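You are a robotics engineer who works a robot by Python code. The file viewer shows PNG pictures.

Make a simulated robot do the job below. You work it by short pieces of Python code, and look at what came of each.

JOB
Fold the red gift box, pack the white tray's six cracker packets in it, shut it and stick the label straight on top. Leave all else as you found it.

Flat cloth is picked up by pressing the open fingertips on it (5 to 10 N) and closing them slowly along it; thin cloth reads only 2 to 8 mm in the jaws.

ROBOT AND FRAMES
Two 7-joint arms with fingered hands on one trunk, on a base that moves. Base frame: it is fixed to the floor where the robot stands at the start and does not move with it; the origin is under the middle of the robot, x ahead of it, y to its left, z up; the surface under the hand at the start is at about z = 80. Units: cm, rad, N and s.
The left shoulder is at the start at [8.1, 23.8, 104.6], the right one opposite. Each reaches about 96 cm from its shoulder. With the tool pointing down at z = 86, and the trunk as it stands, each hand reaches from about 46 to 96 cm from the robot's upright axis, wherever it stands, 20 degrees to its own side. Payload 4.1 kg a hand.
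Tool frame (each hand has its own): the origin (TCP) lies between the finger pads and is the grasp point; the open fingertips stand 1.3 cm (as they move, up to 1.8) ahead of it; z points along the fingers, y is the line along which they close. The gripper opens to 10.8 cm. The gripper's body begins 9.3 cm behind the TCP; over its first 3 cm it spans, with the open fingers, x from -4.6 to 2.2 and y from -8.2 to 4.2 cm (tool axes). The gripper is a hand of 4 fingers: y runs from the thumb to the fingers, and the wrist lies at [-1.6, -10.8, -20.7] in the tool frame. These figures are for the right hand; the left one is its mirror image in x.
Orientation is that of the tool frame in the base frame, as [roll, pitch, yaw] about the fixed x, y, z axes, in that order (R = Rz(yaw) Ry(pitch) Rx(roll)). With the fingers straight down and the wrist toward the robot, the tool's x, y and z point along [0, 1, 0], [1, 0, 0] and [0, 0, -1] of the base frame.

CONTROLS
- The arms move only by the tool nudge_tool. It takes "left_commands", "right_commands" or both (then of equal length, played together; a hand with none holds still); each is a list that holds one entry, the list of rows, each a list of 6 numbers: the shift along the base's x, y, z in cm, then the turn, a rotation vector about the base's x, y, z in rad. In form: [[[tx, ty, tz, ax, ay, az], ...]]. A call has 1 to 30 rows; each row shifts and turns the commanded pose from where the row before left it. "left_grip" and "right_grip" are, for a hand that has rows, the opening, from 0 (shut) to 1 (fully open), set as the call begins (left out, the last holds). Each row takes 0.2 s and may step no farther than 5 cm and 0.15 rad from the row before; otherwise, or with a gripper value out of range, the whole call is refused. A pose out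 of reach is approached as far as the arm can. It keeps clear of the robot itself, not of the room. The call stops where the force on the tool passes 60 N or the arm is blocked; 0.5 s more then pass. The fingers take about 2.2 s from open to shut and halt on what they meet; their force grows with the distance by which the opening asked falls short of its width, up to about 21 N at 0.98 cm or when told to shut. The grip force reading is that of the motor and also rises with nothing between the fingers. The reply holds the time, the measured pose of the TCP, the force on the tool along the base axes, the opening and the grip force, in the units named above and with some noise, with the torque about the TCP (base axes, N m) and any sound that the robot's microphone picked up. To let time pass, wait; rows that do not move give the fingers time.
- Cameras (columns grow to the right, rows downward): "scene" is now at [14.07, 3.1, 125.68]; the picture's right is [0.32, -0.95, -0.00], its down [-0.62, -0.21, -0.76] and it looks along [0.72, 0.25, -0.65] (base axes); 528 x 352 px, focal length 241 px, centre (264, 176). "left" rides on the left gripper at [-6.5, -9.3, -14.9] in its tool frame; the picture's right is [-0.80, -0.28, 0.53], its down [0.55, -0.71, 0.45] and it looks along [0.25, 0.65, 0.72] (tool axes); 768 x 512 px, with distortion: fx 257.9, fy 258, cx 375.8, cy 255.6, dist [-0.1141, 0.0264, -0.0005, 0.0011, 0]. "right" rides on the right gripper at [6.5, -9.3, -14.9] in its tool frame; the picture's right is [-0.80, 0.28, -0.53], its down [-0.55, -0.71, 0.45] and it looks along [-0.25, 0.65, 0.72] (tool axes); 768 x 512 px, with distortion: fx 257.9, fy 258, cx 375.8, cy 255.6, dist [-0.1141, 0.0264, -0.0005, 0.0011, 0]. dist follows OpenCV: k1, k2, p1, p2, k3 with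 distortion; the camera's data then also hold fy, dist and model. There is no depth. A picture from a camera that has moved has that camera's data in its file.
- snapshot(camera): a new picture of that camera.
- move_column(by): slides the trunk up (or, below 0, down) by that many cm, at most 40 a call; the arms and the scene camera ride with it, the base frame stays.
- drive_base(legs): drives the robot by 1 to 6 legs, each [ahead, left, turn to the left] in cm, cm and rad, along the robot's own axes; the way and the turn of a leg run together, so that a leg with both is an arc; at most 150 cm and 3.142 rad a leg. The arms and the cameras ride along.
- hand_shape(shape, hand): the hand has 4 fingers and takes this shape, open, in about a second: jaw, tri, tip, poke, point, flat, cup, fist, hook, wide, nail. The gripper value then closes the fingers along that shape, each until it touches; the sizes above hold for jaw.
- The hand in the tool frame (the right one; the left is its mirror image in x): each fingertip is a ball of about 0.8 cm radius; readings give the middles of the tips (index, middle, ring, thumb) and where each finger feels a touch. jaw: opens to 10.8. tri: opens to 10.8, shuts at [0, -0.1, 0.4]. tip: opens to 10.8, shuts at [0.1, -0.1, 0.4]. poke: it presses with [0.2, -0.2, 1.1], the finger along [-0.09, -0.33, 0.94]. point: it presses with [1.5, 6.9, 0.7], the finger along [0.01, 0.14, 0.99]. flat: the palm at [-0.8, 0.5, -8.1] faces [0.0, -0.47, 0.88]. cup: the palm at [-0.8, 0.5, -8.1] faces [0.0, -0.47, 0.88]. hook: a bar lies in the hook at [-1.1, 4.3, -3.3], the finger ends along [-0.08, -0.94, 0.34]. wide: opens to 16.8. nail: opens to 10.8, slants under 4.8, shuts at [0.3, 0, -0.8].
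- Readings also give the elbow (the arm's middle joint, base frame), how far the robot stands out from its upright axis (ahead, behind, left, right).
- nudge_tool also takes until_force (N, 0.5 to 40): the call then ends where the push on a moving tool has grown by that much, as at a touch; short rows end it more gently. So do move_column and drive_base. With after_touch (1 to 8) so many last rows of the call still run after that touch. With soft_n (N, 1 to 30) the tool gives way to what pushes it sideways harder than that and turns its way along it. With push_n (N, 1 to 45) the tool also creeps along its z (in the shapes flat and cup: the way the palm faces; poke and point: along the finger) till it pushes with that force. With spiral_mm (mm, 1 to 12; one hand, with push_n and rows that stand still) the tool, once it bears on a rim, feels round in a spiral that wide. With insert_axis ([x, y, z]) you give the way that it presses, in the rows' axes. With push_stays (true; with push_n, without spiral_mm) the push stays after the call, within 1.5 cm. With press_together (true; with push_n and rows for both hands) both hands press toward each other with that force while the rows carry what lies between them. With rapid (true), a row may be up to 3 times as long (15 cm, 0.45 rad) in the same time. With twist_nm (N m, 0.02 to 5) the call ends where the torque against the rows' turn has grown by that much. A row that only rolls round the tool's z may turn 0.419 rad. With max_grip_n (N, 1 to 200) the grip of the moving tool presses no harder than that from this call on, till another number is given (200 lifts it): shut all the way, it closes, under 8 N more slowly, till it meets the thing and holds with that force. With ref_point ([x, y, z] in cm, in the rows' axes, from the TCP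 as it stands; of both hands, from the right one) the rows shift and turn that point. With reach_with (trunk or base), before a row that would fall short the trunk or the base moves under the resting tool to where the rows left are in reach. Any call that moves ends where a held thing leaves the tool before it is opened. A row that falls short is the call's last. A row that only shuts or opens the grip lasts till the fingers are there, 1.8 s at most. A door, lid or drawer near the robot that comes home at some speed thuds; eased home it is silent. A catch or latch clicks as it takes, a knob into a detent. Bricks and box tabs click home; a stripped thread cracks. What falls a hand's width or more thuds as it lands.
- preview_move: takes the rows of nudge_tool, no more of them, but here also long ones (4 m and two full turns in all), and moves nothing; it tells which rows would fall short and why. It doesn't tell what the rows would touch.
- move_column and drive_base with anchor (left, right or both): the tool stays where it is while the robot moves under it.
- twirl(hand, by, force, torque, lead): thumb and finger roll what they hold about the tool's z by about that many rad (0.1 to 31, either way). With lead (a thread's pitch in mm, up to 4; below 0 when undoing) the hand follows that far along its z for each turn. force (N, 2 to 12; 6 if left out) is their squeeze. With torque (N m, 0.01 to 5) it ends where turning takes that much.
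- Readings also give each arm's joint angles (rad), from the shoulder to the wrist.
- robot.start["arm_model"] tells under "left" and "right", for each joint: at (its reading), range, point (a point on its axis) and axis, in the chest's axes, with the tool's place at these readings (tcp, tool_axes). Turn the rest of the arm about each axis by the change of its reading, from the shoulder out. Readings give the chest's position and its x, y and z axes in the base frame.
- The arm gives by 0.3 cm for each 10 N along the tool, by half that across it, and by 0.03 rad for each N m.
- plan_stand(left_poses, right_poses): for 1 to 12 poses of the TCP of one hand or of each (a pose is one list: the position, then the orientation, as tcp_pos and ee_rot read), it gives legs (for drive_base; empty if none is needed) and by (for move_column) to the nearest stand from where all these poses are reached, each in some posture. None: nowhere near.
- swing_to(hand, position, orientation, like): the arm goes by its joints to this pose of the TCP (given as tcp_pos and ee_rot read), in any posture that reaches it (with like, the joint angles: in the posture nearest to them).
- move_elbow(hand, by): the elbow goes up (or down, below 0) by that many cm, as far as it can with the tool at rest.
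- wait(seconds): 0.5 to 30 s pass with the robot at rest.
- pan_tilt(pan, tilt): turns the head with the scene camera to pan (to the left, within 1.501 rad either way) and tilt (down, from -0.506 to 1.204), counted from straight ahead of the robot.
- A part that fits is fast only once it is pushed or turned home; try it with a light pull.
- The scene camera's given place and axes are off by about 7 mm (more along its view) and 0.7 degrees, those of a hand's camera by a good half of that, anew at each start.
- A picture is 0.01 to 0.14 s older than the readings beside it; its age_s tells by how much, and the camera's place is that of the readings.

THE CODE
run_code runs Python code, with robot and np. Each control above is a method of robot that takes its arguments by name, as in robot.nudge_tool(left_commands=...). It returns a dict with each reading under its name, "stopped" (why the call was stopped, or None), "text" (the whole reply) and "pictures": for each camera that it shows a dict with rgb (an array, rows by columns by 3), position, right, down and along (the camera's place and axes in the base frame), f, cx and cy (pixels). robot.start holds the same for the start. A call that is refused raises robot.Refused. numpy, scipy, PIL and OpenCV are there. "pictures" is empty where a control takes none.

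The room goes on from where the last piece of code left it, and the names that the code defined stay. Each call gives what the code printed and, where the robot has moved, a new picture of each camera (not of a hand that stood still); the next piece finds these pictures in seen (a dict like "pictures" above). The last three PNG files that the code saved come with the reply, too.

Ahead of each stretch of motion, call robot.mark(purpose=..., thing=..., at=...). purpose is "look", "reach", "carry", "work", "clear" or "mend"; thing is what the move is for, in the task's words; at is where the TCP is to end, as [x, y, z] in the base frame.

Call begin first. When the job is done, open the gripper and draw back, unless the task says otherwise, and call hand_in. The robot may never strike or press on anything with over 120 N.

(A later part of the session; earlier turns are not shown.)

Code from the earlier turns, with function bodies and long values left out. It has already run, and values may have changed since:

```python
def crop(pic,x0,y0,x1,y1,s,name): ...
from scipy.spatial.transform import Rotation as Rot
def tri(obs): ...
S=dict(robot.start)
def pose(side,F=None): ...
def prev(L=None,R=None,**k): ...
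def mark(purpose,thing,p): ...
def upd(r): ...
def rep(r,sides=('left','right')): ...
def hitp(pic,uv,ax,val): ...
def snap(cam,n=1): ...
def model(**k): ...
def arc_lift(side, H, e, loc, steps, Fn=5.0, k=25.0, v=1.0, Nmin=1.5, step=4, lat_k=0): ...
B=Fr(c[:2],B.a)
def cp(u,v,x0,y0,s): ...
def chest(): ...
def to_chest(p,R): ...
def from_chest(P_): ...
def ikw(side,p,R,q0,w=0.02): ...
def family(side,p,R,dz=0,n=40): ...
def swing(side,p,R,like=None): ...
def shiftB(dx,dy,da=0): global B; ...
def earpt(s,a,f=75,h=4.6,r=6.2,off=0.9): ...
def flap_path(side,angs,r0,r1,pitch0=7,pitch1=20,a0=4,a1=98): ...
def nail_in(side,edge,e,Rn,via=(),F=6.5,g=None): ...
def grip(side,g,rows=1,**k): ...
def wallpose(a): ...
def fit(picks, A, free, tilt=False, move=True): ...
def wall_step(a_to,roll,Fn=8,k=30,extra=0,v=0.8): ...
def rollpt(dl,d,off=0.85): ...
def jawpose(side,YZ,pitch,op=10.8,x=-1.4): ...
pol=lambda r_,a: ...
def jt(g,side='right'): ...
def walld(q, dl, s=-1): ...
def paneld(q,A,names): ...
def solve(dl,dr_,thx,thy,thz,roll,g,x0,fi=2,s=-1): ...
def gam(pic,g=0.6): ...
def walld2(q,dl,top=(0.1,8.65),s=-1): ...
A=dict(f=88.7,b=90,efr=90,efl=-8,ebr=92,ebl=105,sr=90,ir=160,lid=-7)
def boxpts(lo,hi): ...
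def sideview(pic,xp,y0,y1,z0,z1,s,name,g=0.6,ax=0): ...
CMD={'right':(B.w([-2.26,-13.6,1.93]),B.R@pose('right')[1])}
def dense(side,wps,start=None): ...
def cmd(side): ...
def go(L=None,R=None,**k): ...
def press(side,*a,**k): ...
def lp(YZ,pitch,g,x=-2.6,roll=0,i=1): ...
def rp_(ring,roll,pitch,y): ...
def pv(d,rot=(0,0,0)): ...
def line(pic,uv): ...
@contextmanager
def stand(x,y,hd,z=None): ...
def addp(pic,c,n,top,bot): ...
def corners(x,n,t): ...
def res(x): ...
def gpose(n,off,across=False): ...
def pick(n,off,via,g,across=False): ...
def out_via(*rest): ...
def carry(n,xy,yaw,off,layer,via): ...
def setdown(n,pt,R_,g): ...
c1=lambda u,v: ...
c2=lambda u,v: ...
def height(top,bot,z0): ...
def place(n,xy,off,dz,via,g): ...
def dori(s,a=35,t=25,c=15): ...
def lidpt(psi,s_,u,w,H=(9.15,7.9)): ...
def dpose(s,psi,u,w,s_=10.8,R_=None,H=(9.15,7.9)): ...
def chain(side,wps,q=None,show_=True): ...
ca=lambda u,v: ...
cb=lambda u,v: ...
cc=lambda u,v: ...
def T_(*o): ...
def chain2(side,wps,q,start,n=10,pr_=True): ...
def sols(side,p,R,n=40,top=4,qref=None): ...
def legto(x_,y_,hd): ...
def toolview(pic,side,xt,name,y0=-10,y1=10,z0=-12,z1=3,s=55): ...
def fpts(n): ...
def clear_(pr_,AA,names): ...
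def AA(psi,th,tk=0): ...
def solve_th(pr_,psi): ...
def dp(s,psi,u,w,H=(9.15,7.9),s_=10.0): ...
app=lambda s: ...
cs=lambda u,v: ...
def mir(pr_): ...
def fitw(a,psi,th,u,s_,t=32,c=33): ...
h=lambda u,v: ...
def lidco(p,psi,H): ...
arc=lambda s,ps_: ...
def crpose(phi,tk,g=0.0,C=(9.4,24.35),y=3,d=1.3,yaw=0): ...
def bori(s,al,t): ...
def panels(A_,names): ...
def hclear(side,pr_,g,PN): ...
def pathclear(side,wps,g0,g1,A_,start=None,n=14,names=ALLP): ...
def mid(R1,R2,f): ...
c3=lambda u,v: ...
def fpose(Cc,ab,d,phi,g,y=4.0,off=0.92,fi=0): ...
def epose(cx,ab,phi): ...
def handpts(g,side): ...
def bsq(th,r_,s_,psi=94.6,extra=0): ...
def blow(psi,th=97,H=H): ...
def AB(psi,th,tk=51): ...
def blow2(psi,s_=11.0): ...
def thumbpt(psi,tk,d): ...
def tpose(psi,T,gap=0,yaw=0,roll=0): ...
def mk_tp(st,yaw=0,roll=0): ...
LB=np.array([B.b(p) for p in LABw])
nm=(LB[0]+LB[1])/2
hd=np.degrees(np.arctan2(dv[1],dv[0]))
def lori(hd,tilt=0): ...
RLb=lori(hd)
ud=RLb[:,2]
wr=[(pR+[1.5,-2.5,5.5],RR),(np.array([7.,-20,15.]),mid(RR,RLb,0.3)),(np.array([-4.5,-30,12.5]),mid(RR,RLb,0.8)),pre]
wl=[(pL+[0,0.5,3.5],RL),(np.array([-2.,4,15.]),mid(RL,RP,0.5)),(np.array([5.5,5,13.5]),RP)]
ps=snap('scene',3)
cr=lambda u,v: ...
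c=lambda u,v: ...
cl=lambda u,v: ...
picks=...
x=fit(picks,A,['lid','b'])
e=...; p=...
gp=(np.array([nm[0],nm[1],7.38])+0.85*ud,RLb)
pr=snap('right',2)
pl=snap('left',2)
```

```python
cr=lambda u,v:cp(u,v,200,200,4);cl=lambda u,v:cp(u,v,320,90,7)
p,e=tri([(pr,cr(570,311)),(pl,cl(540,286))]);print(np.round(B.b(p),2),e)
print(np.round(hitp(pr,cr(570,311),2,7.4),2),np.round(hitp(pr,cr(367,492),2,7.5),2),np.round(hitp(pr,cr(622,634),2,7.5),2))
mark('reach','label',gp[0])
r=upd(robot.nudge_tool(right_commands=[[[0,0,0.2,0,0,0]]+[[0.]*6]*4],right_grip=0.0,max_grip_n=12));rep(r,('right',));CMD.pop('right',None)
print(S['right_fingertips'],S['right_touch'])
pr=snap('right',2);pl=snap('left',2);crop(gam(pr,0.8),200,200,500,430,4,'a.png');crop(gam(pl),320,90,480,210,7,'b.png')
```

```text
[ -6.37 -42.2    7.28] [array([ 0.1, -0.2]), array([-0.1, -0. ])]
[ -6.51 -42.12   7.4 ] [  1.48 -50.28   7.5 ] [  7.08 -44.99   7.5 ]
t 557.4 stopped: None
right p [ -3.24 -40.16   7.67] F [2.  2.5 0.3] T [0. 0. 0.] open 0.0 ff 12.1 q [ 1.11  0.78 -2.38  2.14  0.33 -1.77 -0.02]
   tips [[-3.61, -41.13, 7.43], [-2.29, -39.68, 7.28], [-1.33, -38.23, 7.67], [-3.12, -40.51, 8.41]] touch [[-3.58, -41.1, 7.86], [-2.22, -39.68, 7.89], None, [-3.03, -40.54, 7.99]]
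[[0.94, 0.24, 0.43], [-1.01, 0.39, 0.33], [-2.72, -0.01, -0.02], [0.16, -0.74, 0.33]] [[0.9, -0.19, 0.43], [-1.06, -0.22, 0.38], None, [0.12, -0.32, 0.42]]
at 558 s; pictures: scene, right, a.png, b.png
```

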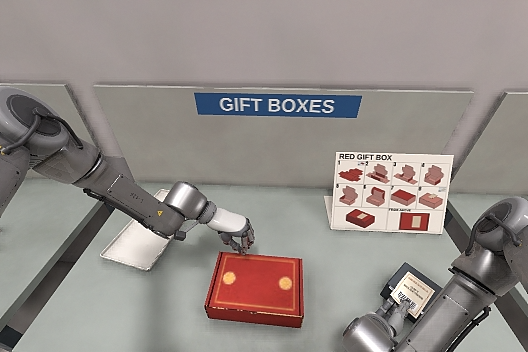

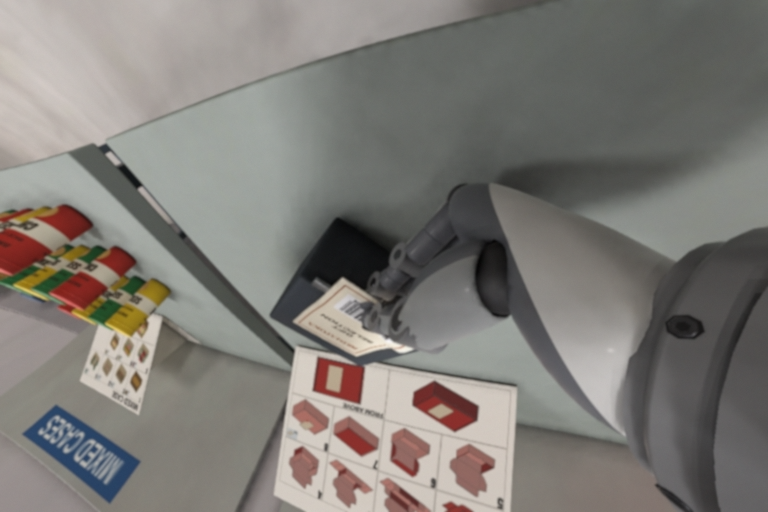

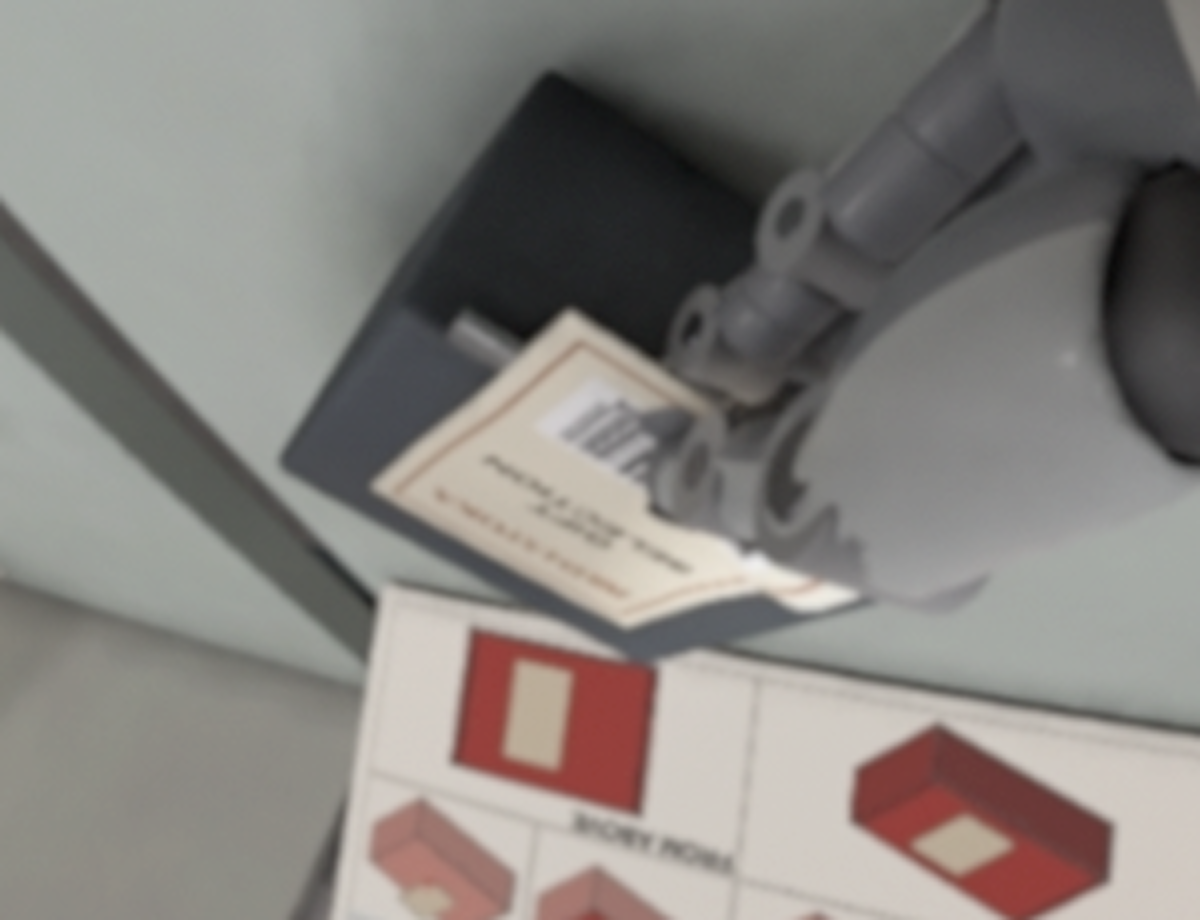

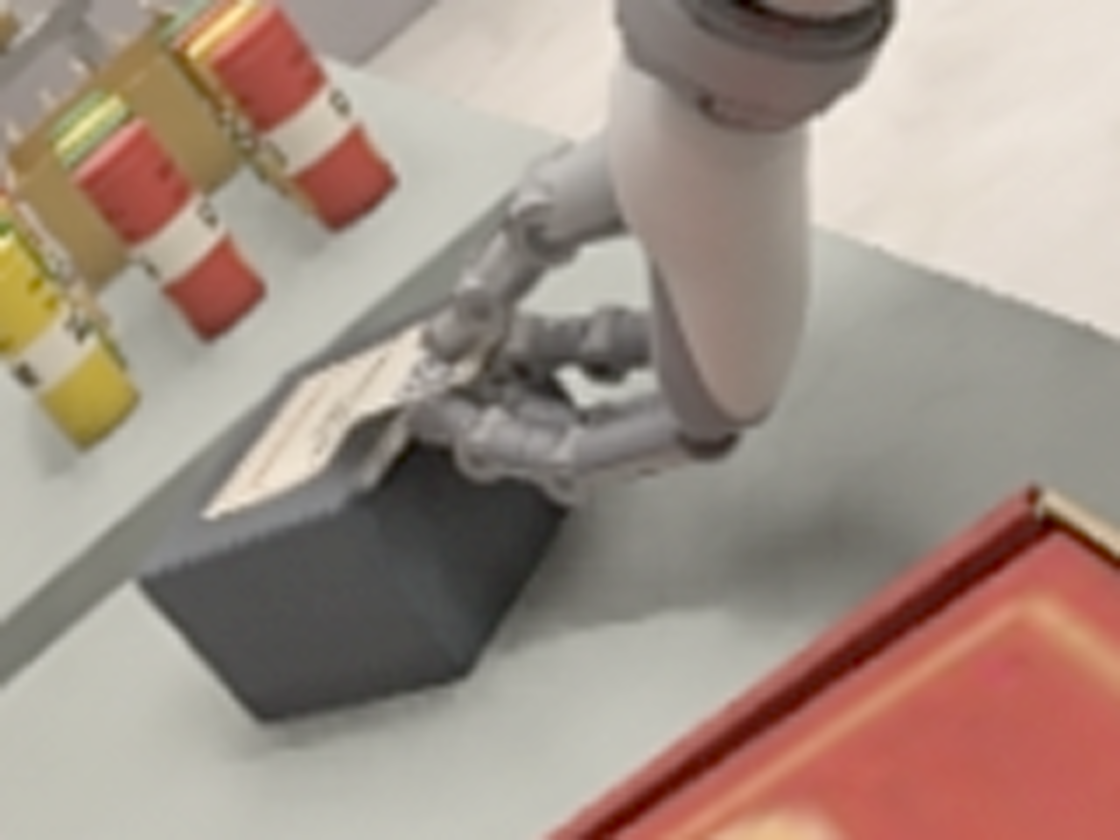

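```python
xb=x.copy()
p0,R0_=pose('right');PP=np.array([0,-0.22,0.38]);P0=p0+R0_@PP;P0[2]=7.45;print(np.round(P0,2),(P0-nm)@ud)
def peel(a,al,tilt,ex=0):
    al=np.radians(al);R_=lori(hd,tilt);return (P0+(a*(1-np.cos(al))-ex*np.cos(al))*ud+[0,0,(a+ex)*np.sin(al)]-R_@PP,R_)
pw=[peel(2.7,28,8),peel(3.0,45,16),peel(4.5,50,22),peel(7,52,26)]
pw2=[peel(10.4,52,30),peel(10.4,52,30,2.0)]
prev(R=pw+pw2,v=1,w=0.08)
r=go(R=pw,v=0.8,w=0.08,until_force=6,m=('work','label','right'))
ps=snap('scene',2);pr=snap('right',2);pl=snap('left',2);crop(gam(pr,0.8),200,180,500,430,4,'a.png');crop(gam(pl),300,60,480,210,6,'b.png')
```

```text
[ -2.97 -40.43   7.45] 1.3940221878887353
14 rows: every row is in reach
right fingertips at the last pose, as now bent (base frame): [[70.9, -23.5, 96.6], [72.1, -21.9, 96.5], [73.1, -20.6, 97.1], [71.8, -23.1, 97.6]]
t 562.8 stopped: None
right p [ -1.42 -42.16  12.85] F [-0.3 -0.7 -0.1] T [-0.03 -0.01 -0.01] open 0.0 ff 12.1 q [ 1.2   1.23 -2.13  2.36  0.45 -1.31 -0.45]
   tips [[-1.89, -43.02, 12.45], [-0.62, -41.53, 12.36], [0.5, -40.23, 12.87], [-1.1, -42.71, 13.37]] touch [[-1.72, -43.09, 12.83], [-0.53, -41.6, 12.76], None, [-1.2, -42.58, 12.88]]
at 563 s; pictures: scene, right, a.png, b.png
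```

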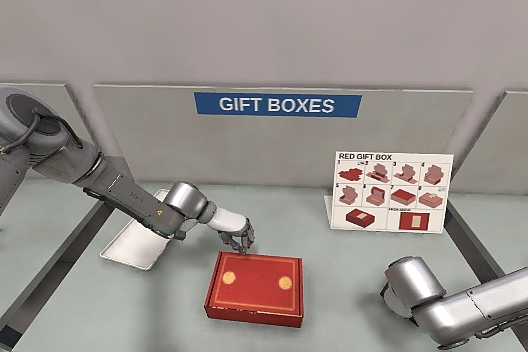

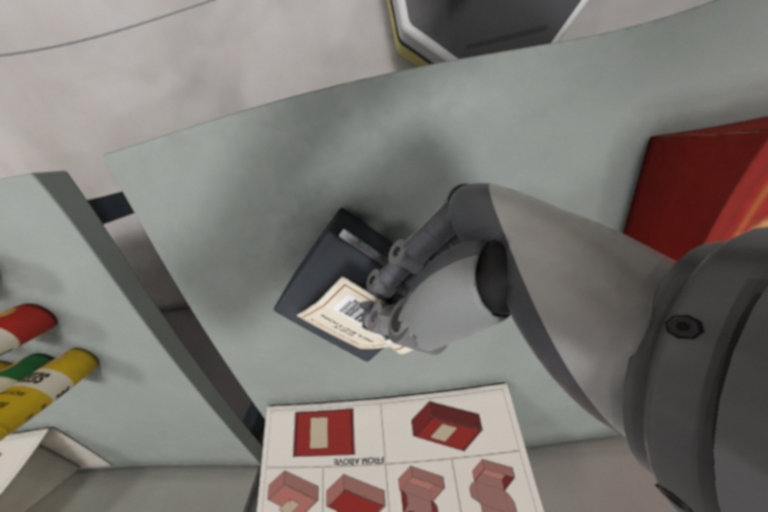

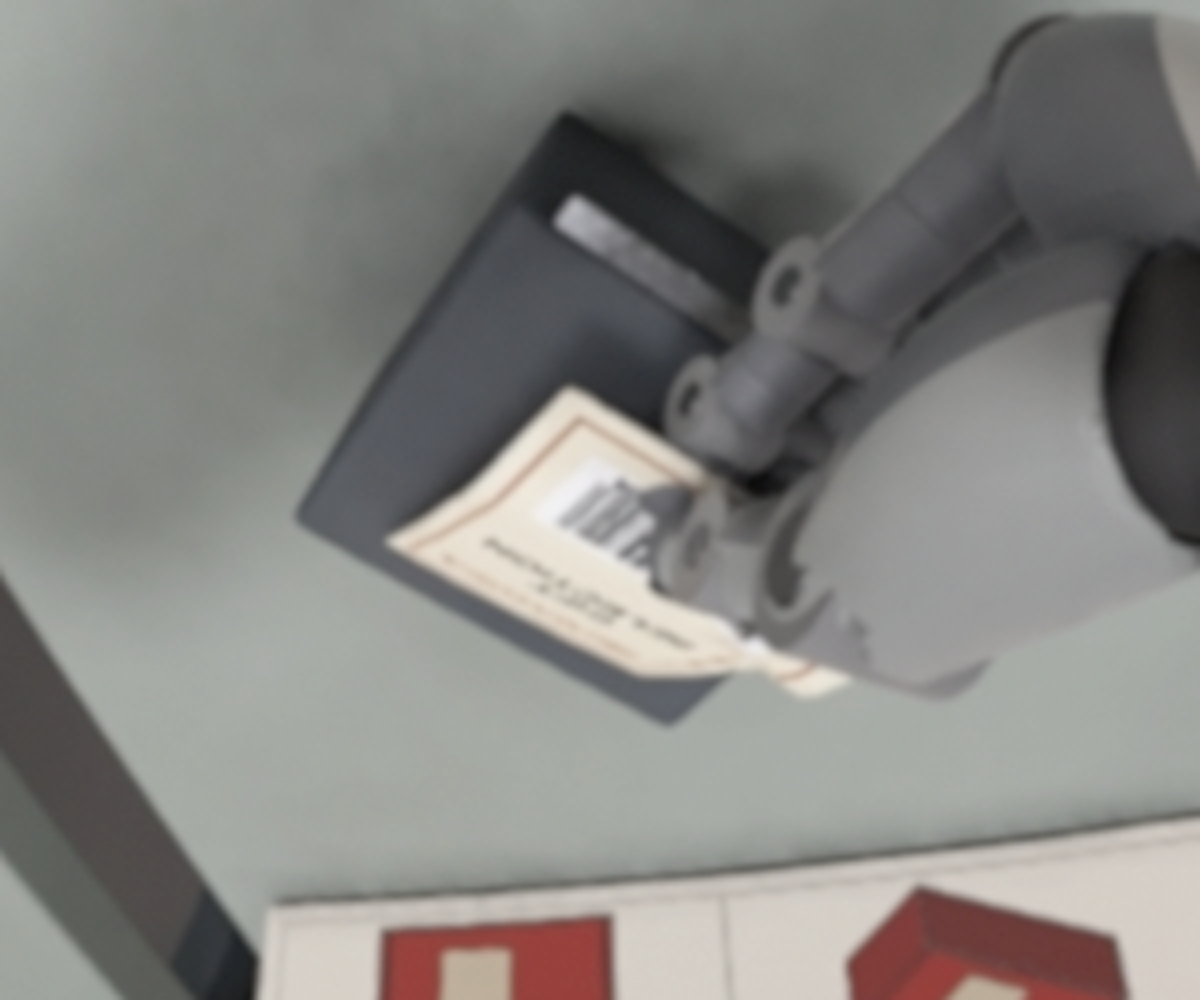

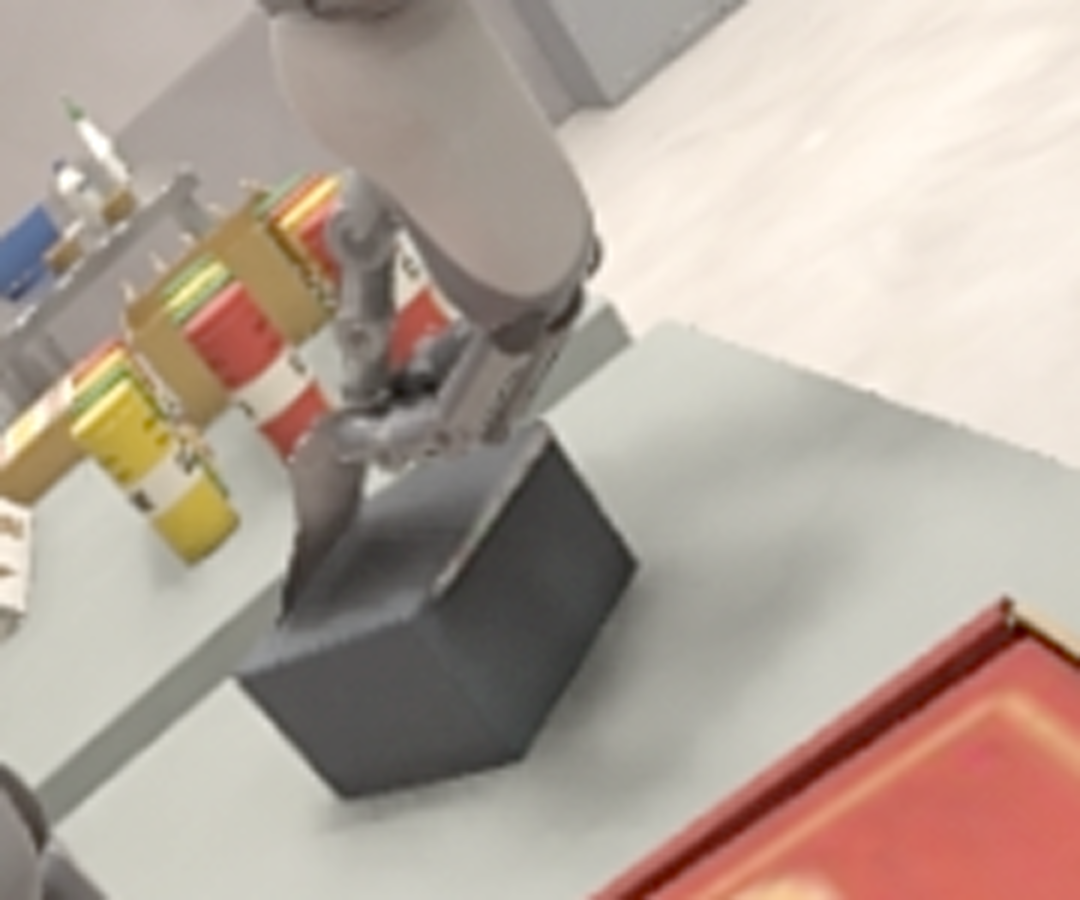

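```python
r=go(R=[peel(8.5,52,27,0.4),peel(10.0,52,28,1.0)],v=0.8,w=0.08,until_force=5,ease=False,m=('work','label','right'))
pl=snap('left',1);crop(gam(pl),300,30,480,210,6,'a.png')
if not r['stopped']:
    shiftB(xb[0],xb[1],np.degrees(xb[2]));A.update(lid=90.7,b=90.5)
    wr=[(np.array([-1.5,-33,19.]),lori(-35,27)),(np.array([-4,-14,18.5]),lori(-11,26)),(np.array([-4.9,-2,16.]),lori(0,25))]
    prev(R=wr,v=3.5)
    q=chain2('right',wr+[(np.array([-4.9,-2,10.6]),lori(0,30))],np.array(S['right_joint angles']),pose('right'))
print(np.round(pose('left')[0],1))
```

```text
t 565.7 stopped: None
right p [ -1.02 -42.59  15.92] F [ 0.3  0.2 -0.5] T [ 0.01 -0.01  0.02] open 0.0 ff 12.1 q [ 1.26  1.3  -2.11  2.42  0.53 -1.29 -0.52]
   tips [[-1.48, -43.44, 15.66], [-0.23, -41.95, 15.42], [0.89, -40.66, 15.94], [-0.61, -43.18, 16.6]] touch [[-1.32, -43.42, 16.2], [0.03, -42.1, 15.87], None, [-0.74, -43.06, 16.04]]
13 rows: every row is in reach
right fingertips at the last pose, as now bent (base frame): [[64.5, 16.3, 95.7], [64.2, 18.2, 95.3], [63.8, 19.9, 95.8], [64.8, 17.2, 96.6]]
   [ -2. -33.  19.] [ 1.72  0.9  -2.54  2.48  0.56 -1.16 -0.18] 0.74 [ -4. -45.  64.]
   [ -4. -14.  18.] [ 1.87  0.35 -2.45  2.46  0.6  -1.14 -0.05] 1.03 [ -2. -23.  65.]
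   [-5. -2. 16.] [ 1.88  0.11 -2.31  2.27  0.72 -1.1  -0.18] 0.0 [ -4. -14.  62.]
   [-5. -2. 11.] [ 1.77  0.1  -2.35  2.16  0.69 -1.01 -0.22] 0.0 [ -3. -15.  58.]
[ 6.3  4.9 13.4]
at 566 s; pictures: scene, right, a.png
```

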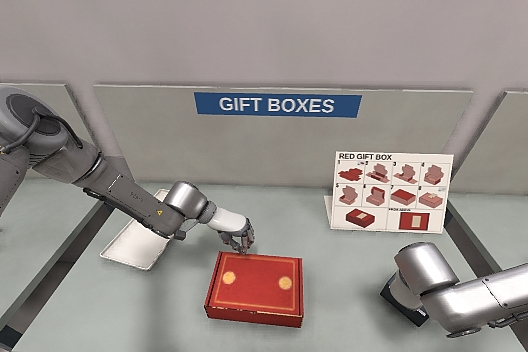

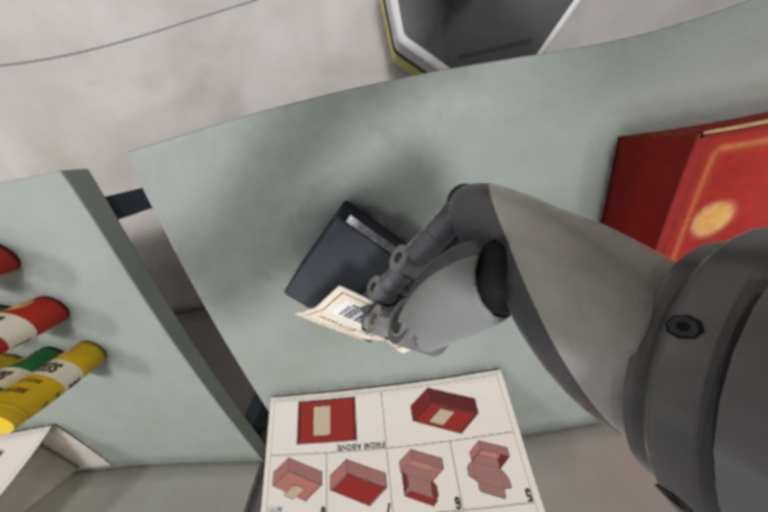

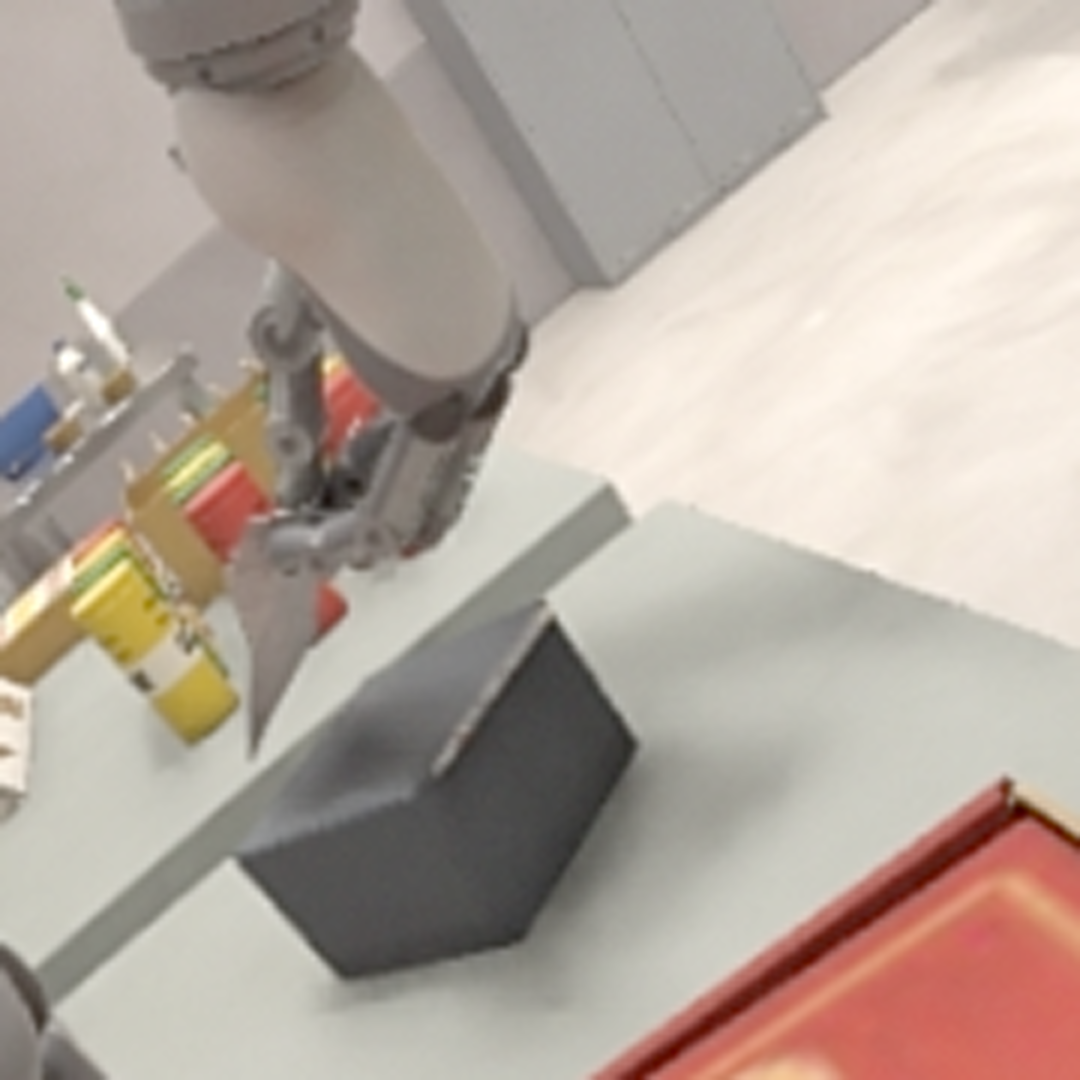

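```python
wr=[(np.array([-1.5,-33,17.5]),lori(-35,27)),(np.array([-3.5,-14,17.3]),lori(-11,26)),(np.array([-4.6,-2.2,15.3]),lori(0,25))]
r=go(R=wr,v=3.0,w=0.1,m=('carry','label','right'))
ps=snap('scene',4);pr=snap('right',4);pl=snap('left',4);crop(gam(pr,0.8),230,220,480,420,5,'a.png');crop(gam(pl,0.8),330,60,680,380,3,'b.png');crop(gam(ps,0.8),195,215,325,335,8,'c.png')
```

```text
t 570.8 stopped: None
right p [-4.82 -2.32 14.94] F [-0.4 -0.5  0.2] T [-0.04  0.01 -0.03] open 0.0 ff 12.1 q [ 1.39  0.34 -1.97  2.27  0.64 -1.57 -0.61]
   tips [[-4.58, -3.2, 14.61], [-4.68, -1.31, 14.45], [-4.83, 0.4, 14.96], [-4.14, -2.46, 15.65]] touch [[-4.4, -3.31, 15.05], [-4.43, -1.29, 14.86], None, [-4.38, -2.54, 15.05]]
at 572 s; pictures: scene, right, a.png, b.png, c.png
```

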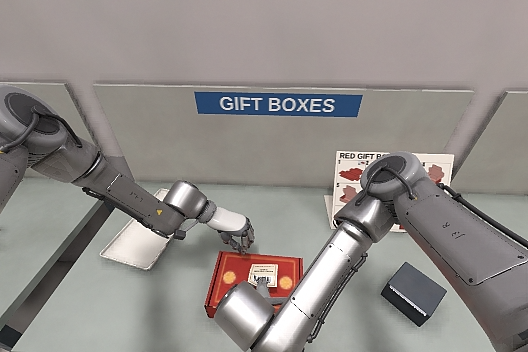

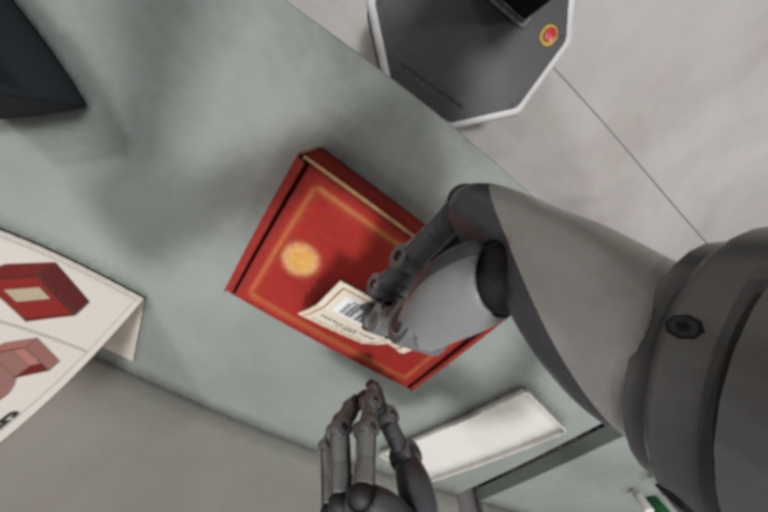

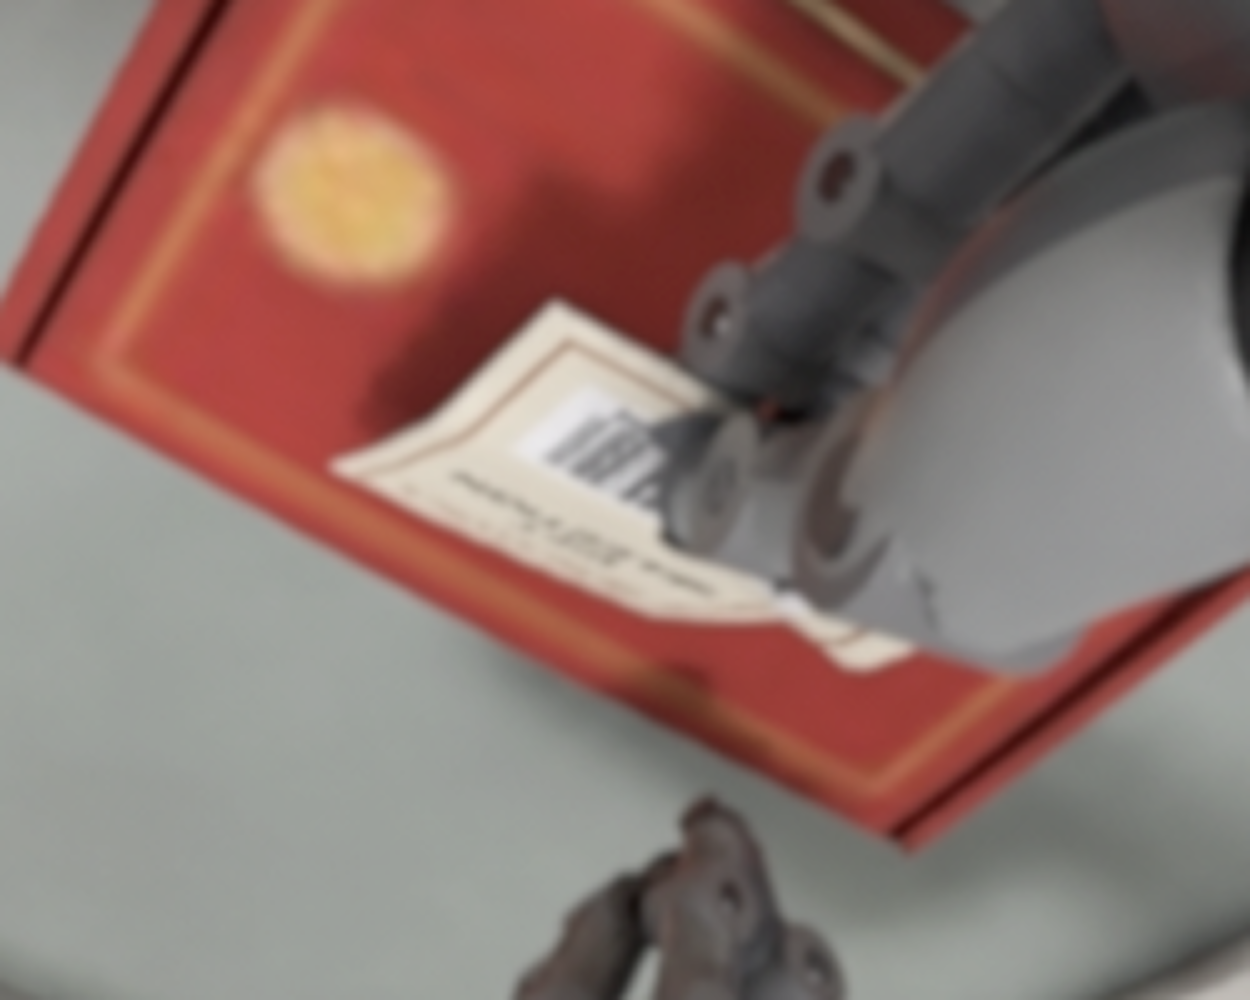

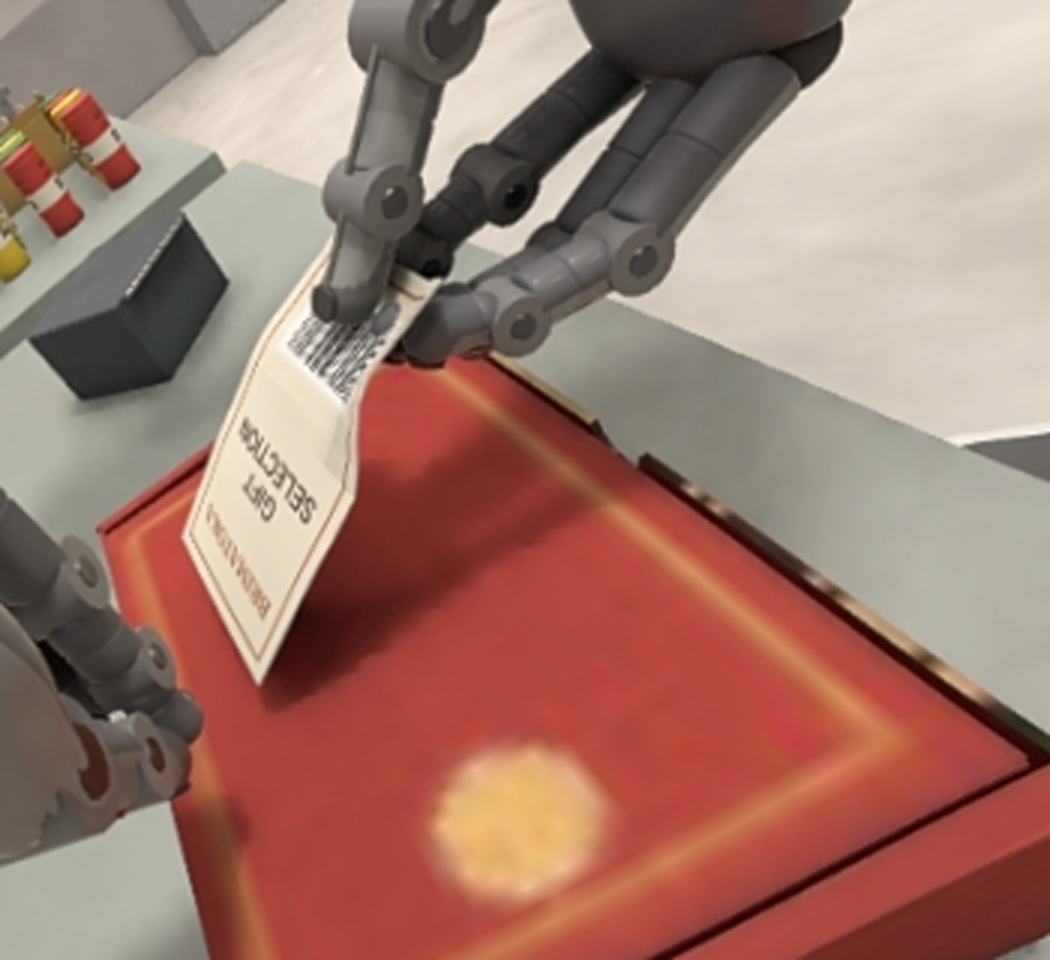

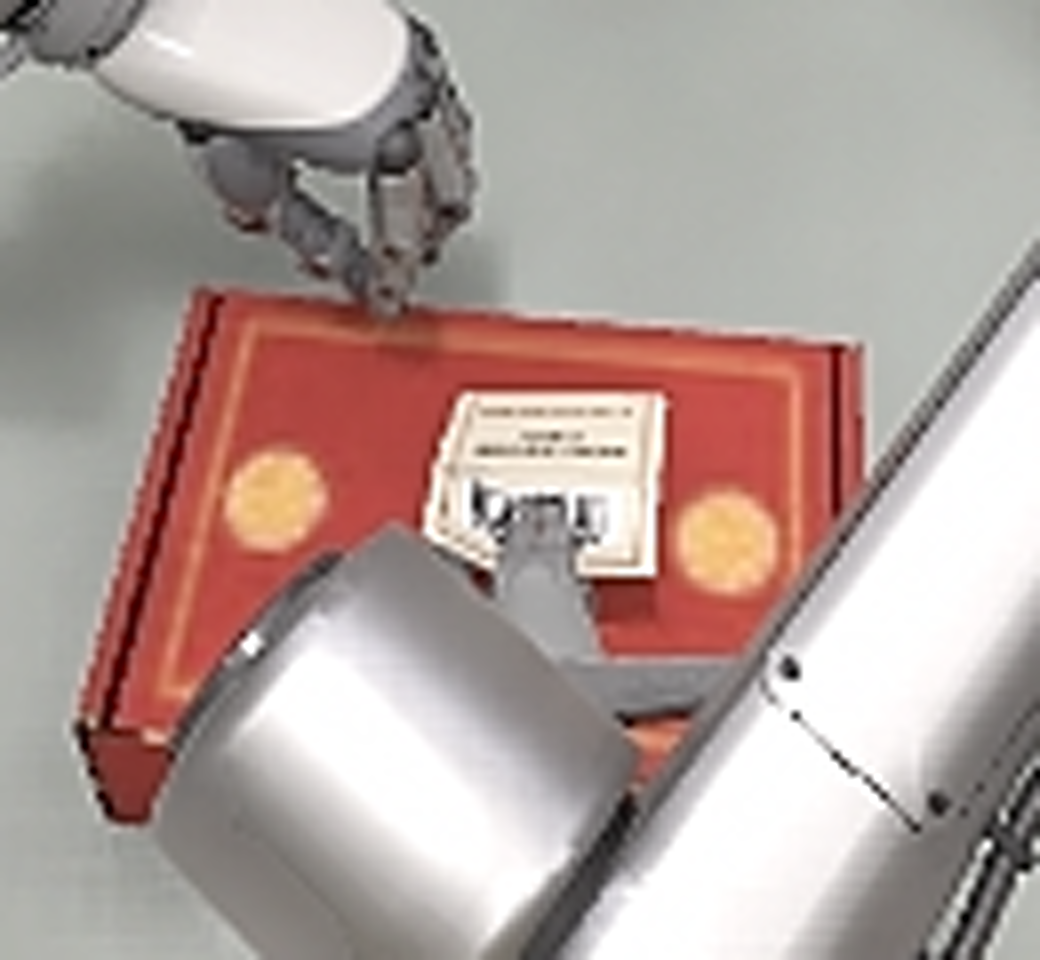

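```python
cr=lambda u,v:cp(u,v,230,220,5);cl=lambda u,v:cp(u,v,330,60,3);c=lambda u,v:cp(u,v,195,215,8)
def T3(*obs):
    p,e=tri(list(obs));return np.round(B.b(p),2),[v.tolist() for v in e]
print('FL',T3((pl,cl(260,686)),(pr,cr(655,615)),(ps,c(463,392))),T3((pl,cl(260,686)),(ps,c(463,392))))
print('FR',T3((pl,cl(183,539)),(pr,cr(330,465)),(ps,c(665,396))),T3((pl,cl(183,539)),(pr,cr(330,465))))
print('NR',T3((pr,cr(556,300)),(ps,c(656,577))))
print('MR',T3((pl,cl(262,337)),(pr,cr(440,408))))
print('ML',T3((pl,cl(357,497)),(pr,cr(780,620))))
print('NL',np.round(hitp(pl,cl(441,279),1,1.2),2))
print('circles',T3((pl,cl(519,822)),(ps,c(276,500))),T3((pr,cr(352,196)),(ps,c(728,541))))
print('corners',T3((pr,cr(908,853)),(ps,c(198,286))),T3((pl,cl(97,528)),(ps,c(862,346))))
print(np.round(cmd('right')[0],2),np.round(Rot.from_matrix(pose('right')[1]@cmd('right')[1].T).as_rotvec()*57.3,1))
```

```text
FL (array([4.03, 1.72, 9.46]), [[-1.7, -0.6], [0.4, -1.5], [-0.4, -0.1]]) (array([4.04, 1.64, 9.25]), [[-0.9, 0.0], [-0.1, 0.3]])
FR (array([ 4.34, -5.87,  9.9 ]), [[-1.2, -0.3], [1.0, -1.6], [-0.1, -0.2]]) (array([ 4.36, -5.83,  9.92]), [[-1.4, -0.2], [1.2, -1.1]])
NR (array([-5.93, -5.9 , 16.75]), [[0.2, -0.1], [0.0, -0.0]])
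MR (array([-1.85, -5.72, 14.45]), [[-0.7, -0.0], [0.7, -0.6]])
ML (array([-0.9 ,  1.65, 13.27]), [[-4.8, -0.0], [3.2, -2.3]])
NL [-5.3   1.2  16.39]
circles (array([0.07, 8.1 , 7.6 ]), [[-1.4, -0.2], [-0.2, 0.3]]) (array([-0.61, -8.41,  9.07]), [[0.0, -0.0], [0.0, 0.0]])
corners (array([ 8.43, 12.84,  8.21]), [[0.6, -0.4], [0.2, -0.2]]) (array([  8.44, -13.49,   7.78]), [[0.1, -0.0], [0.0, -0.1]])
[-4.6 -2.2 15.3] [ 0.1 -0.  -0.1]
at 572 s; pictures: none, as the robot has not moved
```

```python
pc,Rc=cmd('right');pm,Rm=pose('right');err=pc-pm;pin=pm+Rm@PP;print(np.round(pin,2),np.round(err,2))
def lp_(px,pz,tilt,k=1.0):
    R_=lori(0,tilt);return (np.array([px,pin[1]+0.07,pz])-R_@PP+err*k,R_)
wr=[lp_(-2.9,14.4,25),lp_(-2.72,13.55,25),lp_(-3.3,12.4,26,0.9),lp_(-3.7,11.4,28,0.8),lp_(-3.88,10.8,30,0.7)]
for q in wr: print(np.round(q[0],2),hclear('right',(q[0]-err*0.7,q[1]),0.0,panels(A,['lid','front'])))
prev(R=wr,v=0.6)
r=go(R=wr,v=0.6,w=0.05,until_force=4,m=('carry','label','right'))
ps=snap('scene',4);pr=snap('right',4);pl=snap('left',4);crop(gam(pr,0.8),230,220,480,420,5,'a.png');crop(gam(pl,0.8),330,60,680,380,3,'b.png');crop(gam(ps,0.8),195,215,325,335,8,'c.png')
```

```text
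[-4.38 -2.32 14.98] [0.22 0.12 0.36]
[-3.12 -2.13 14.72] {'index': (4.5, 'front'), 'middle': (3.64, 'front'), 'ring': (4.16, 'front'), 'thumb': (6.56, 'lid'), 'body': (9.63, 'front'), 'cam': (19.1, 'front')}
[-2.94 -2.13 13.87] {'index': (3.68, 'lid'), 'middle': (2.85, 'front'), 'ring': (3.38, 'front'), 'thumb': (5.7, 'lid'), 'body': (8.78, 'front'), 'cam': (18.23, 'front')}
[-3.54 -2.14 12.69] {'index': (2.49, 'front'), 'middle': (1.64, 'front'), 'ring': (2.16, 'front'), 'thumb': (4.53, 'lid'), 'body': (8.05, 'front'), 'cam': (17.32, 'front')}
[-3.96 -2.16 11.67] {'index': (1.54, 'front'), 'middle': (0.76, 'front'), 'ring': (1.23, 'front'), 'thumb': (3.49, 'lid'), 'body': (7.53, 'front'), 'cam': (16.61, 'front')}
[-4.17 -2.17 11.05] {'index': (1.01, 'lid'), 'middle': (0.3, 'front'), 'ring': (0.77, 'front'), 'thumb': (2.85, 'lid'), 'body': (7.26, 'front'), 'cam': (16.22, 'front')}
11 rows: every row is in reach
right fingertips at the last pose, as now bent (base frame): [[65.1, 16.3, 90.5], [64.9, 18.1, 90.4], [64.6, 19.8, 90.9], [65.5, 17.1, 91.5]]
t 576.5 stopped: None
right p [-4.16 -2.25 10.92] F [-1.2 -0.2 -0.4] T [0.   0.01 0.01] open 0.0 ff 12.1 q [ 1.34  0.35 -1.99  2.18  0.64 -1.45 -0.68]
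   tips [[-3.94, -3.13, 10.58], [-4.07, -1.24, 10.42], [-4.18, 0.47, 10.93], [-3.42, -2.37, 11.57]] touch [[-3.71, -3.14, 10.95], [-3.77, -1.23, 10.86], None, [-3.66, -2.34, 10.97]]
at 577 s; pictures: scene, right, a.png, b.png, c.png
```

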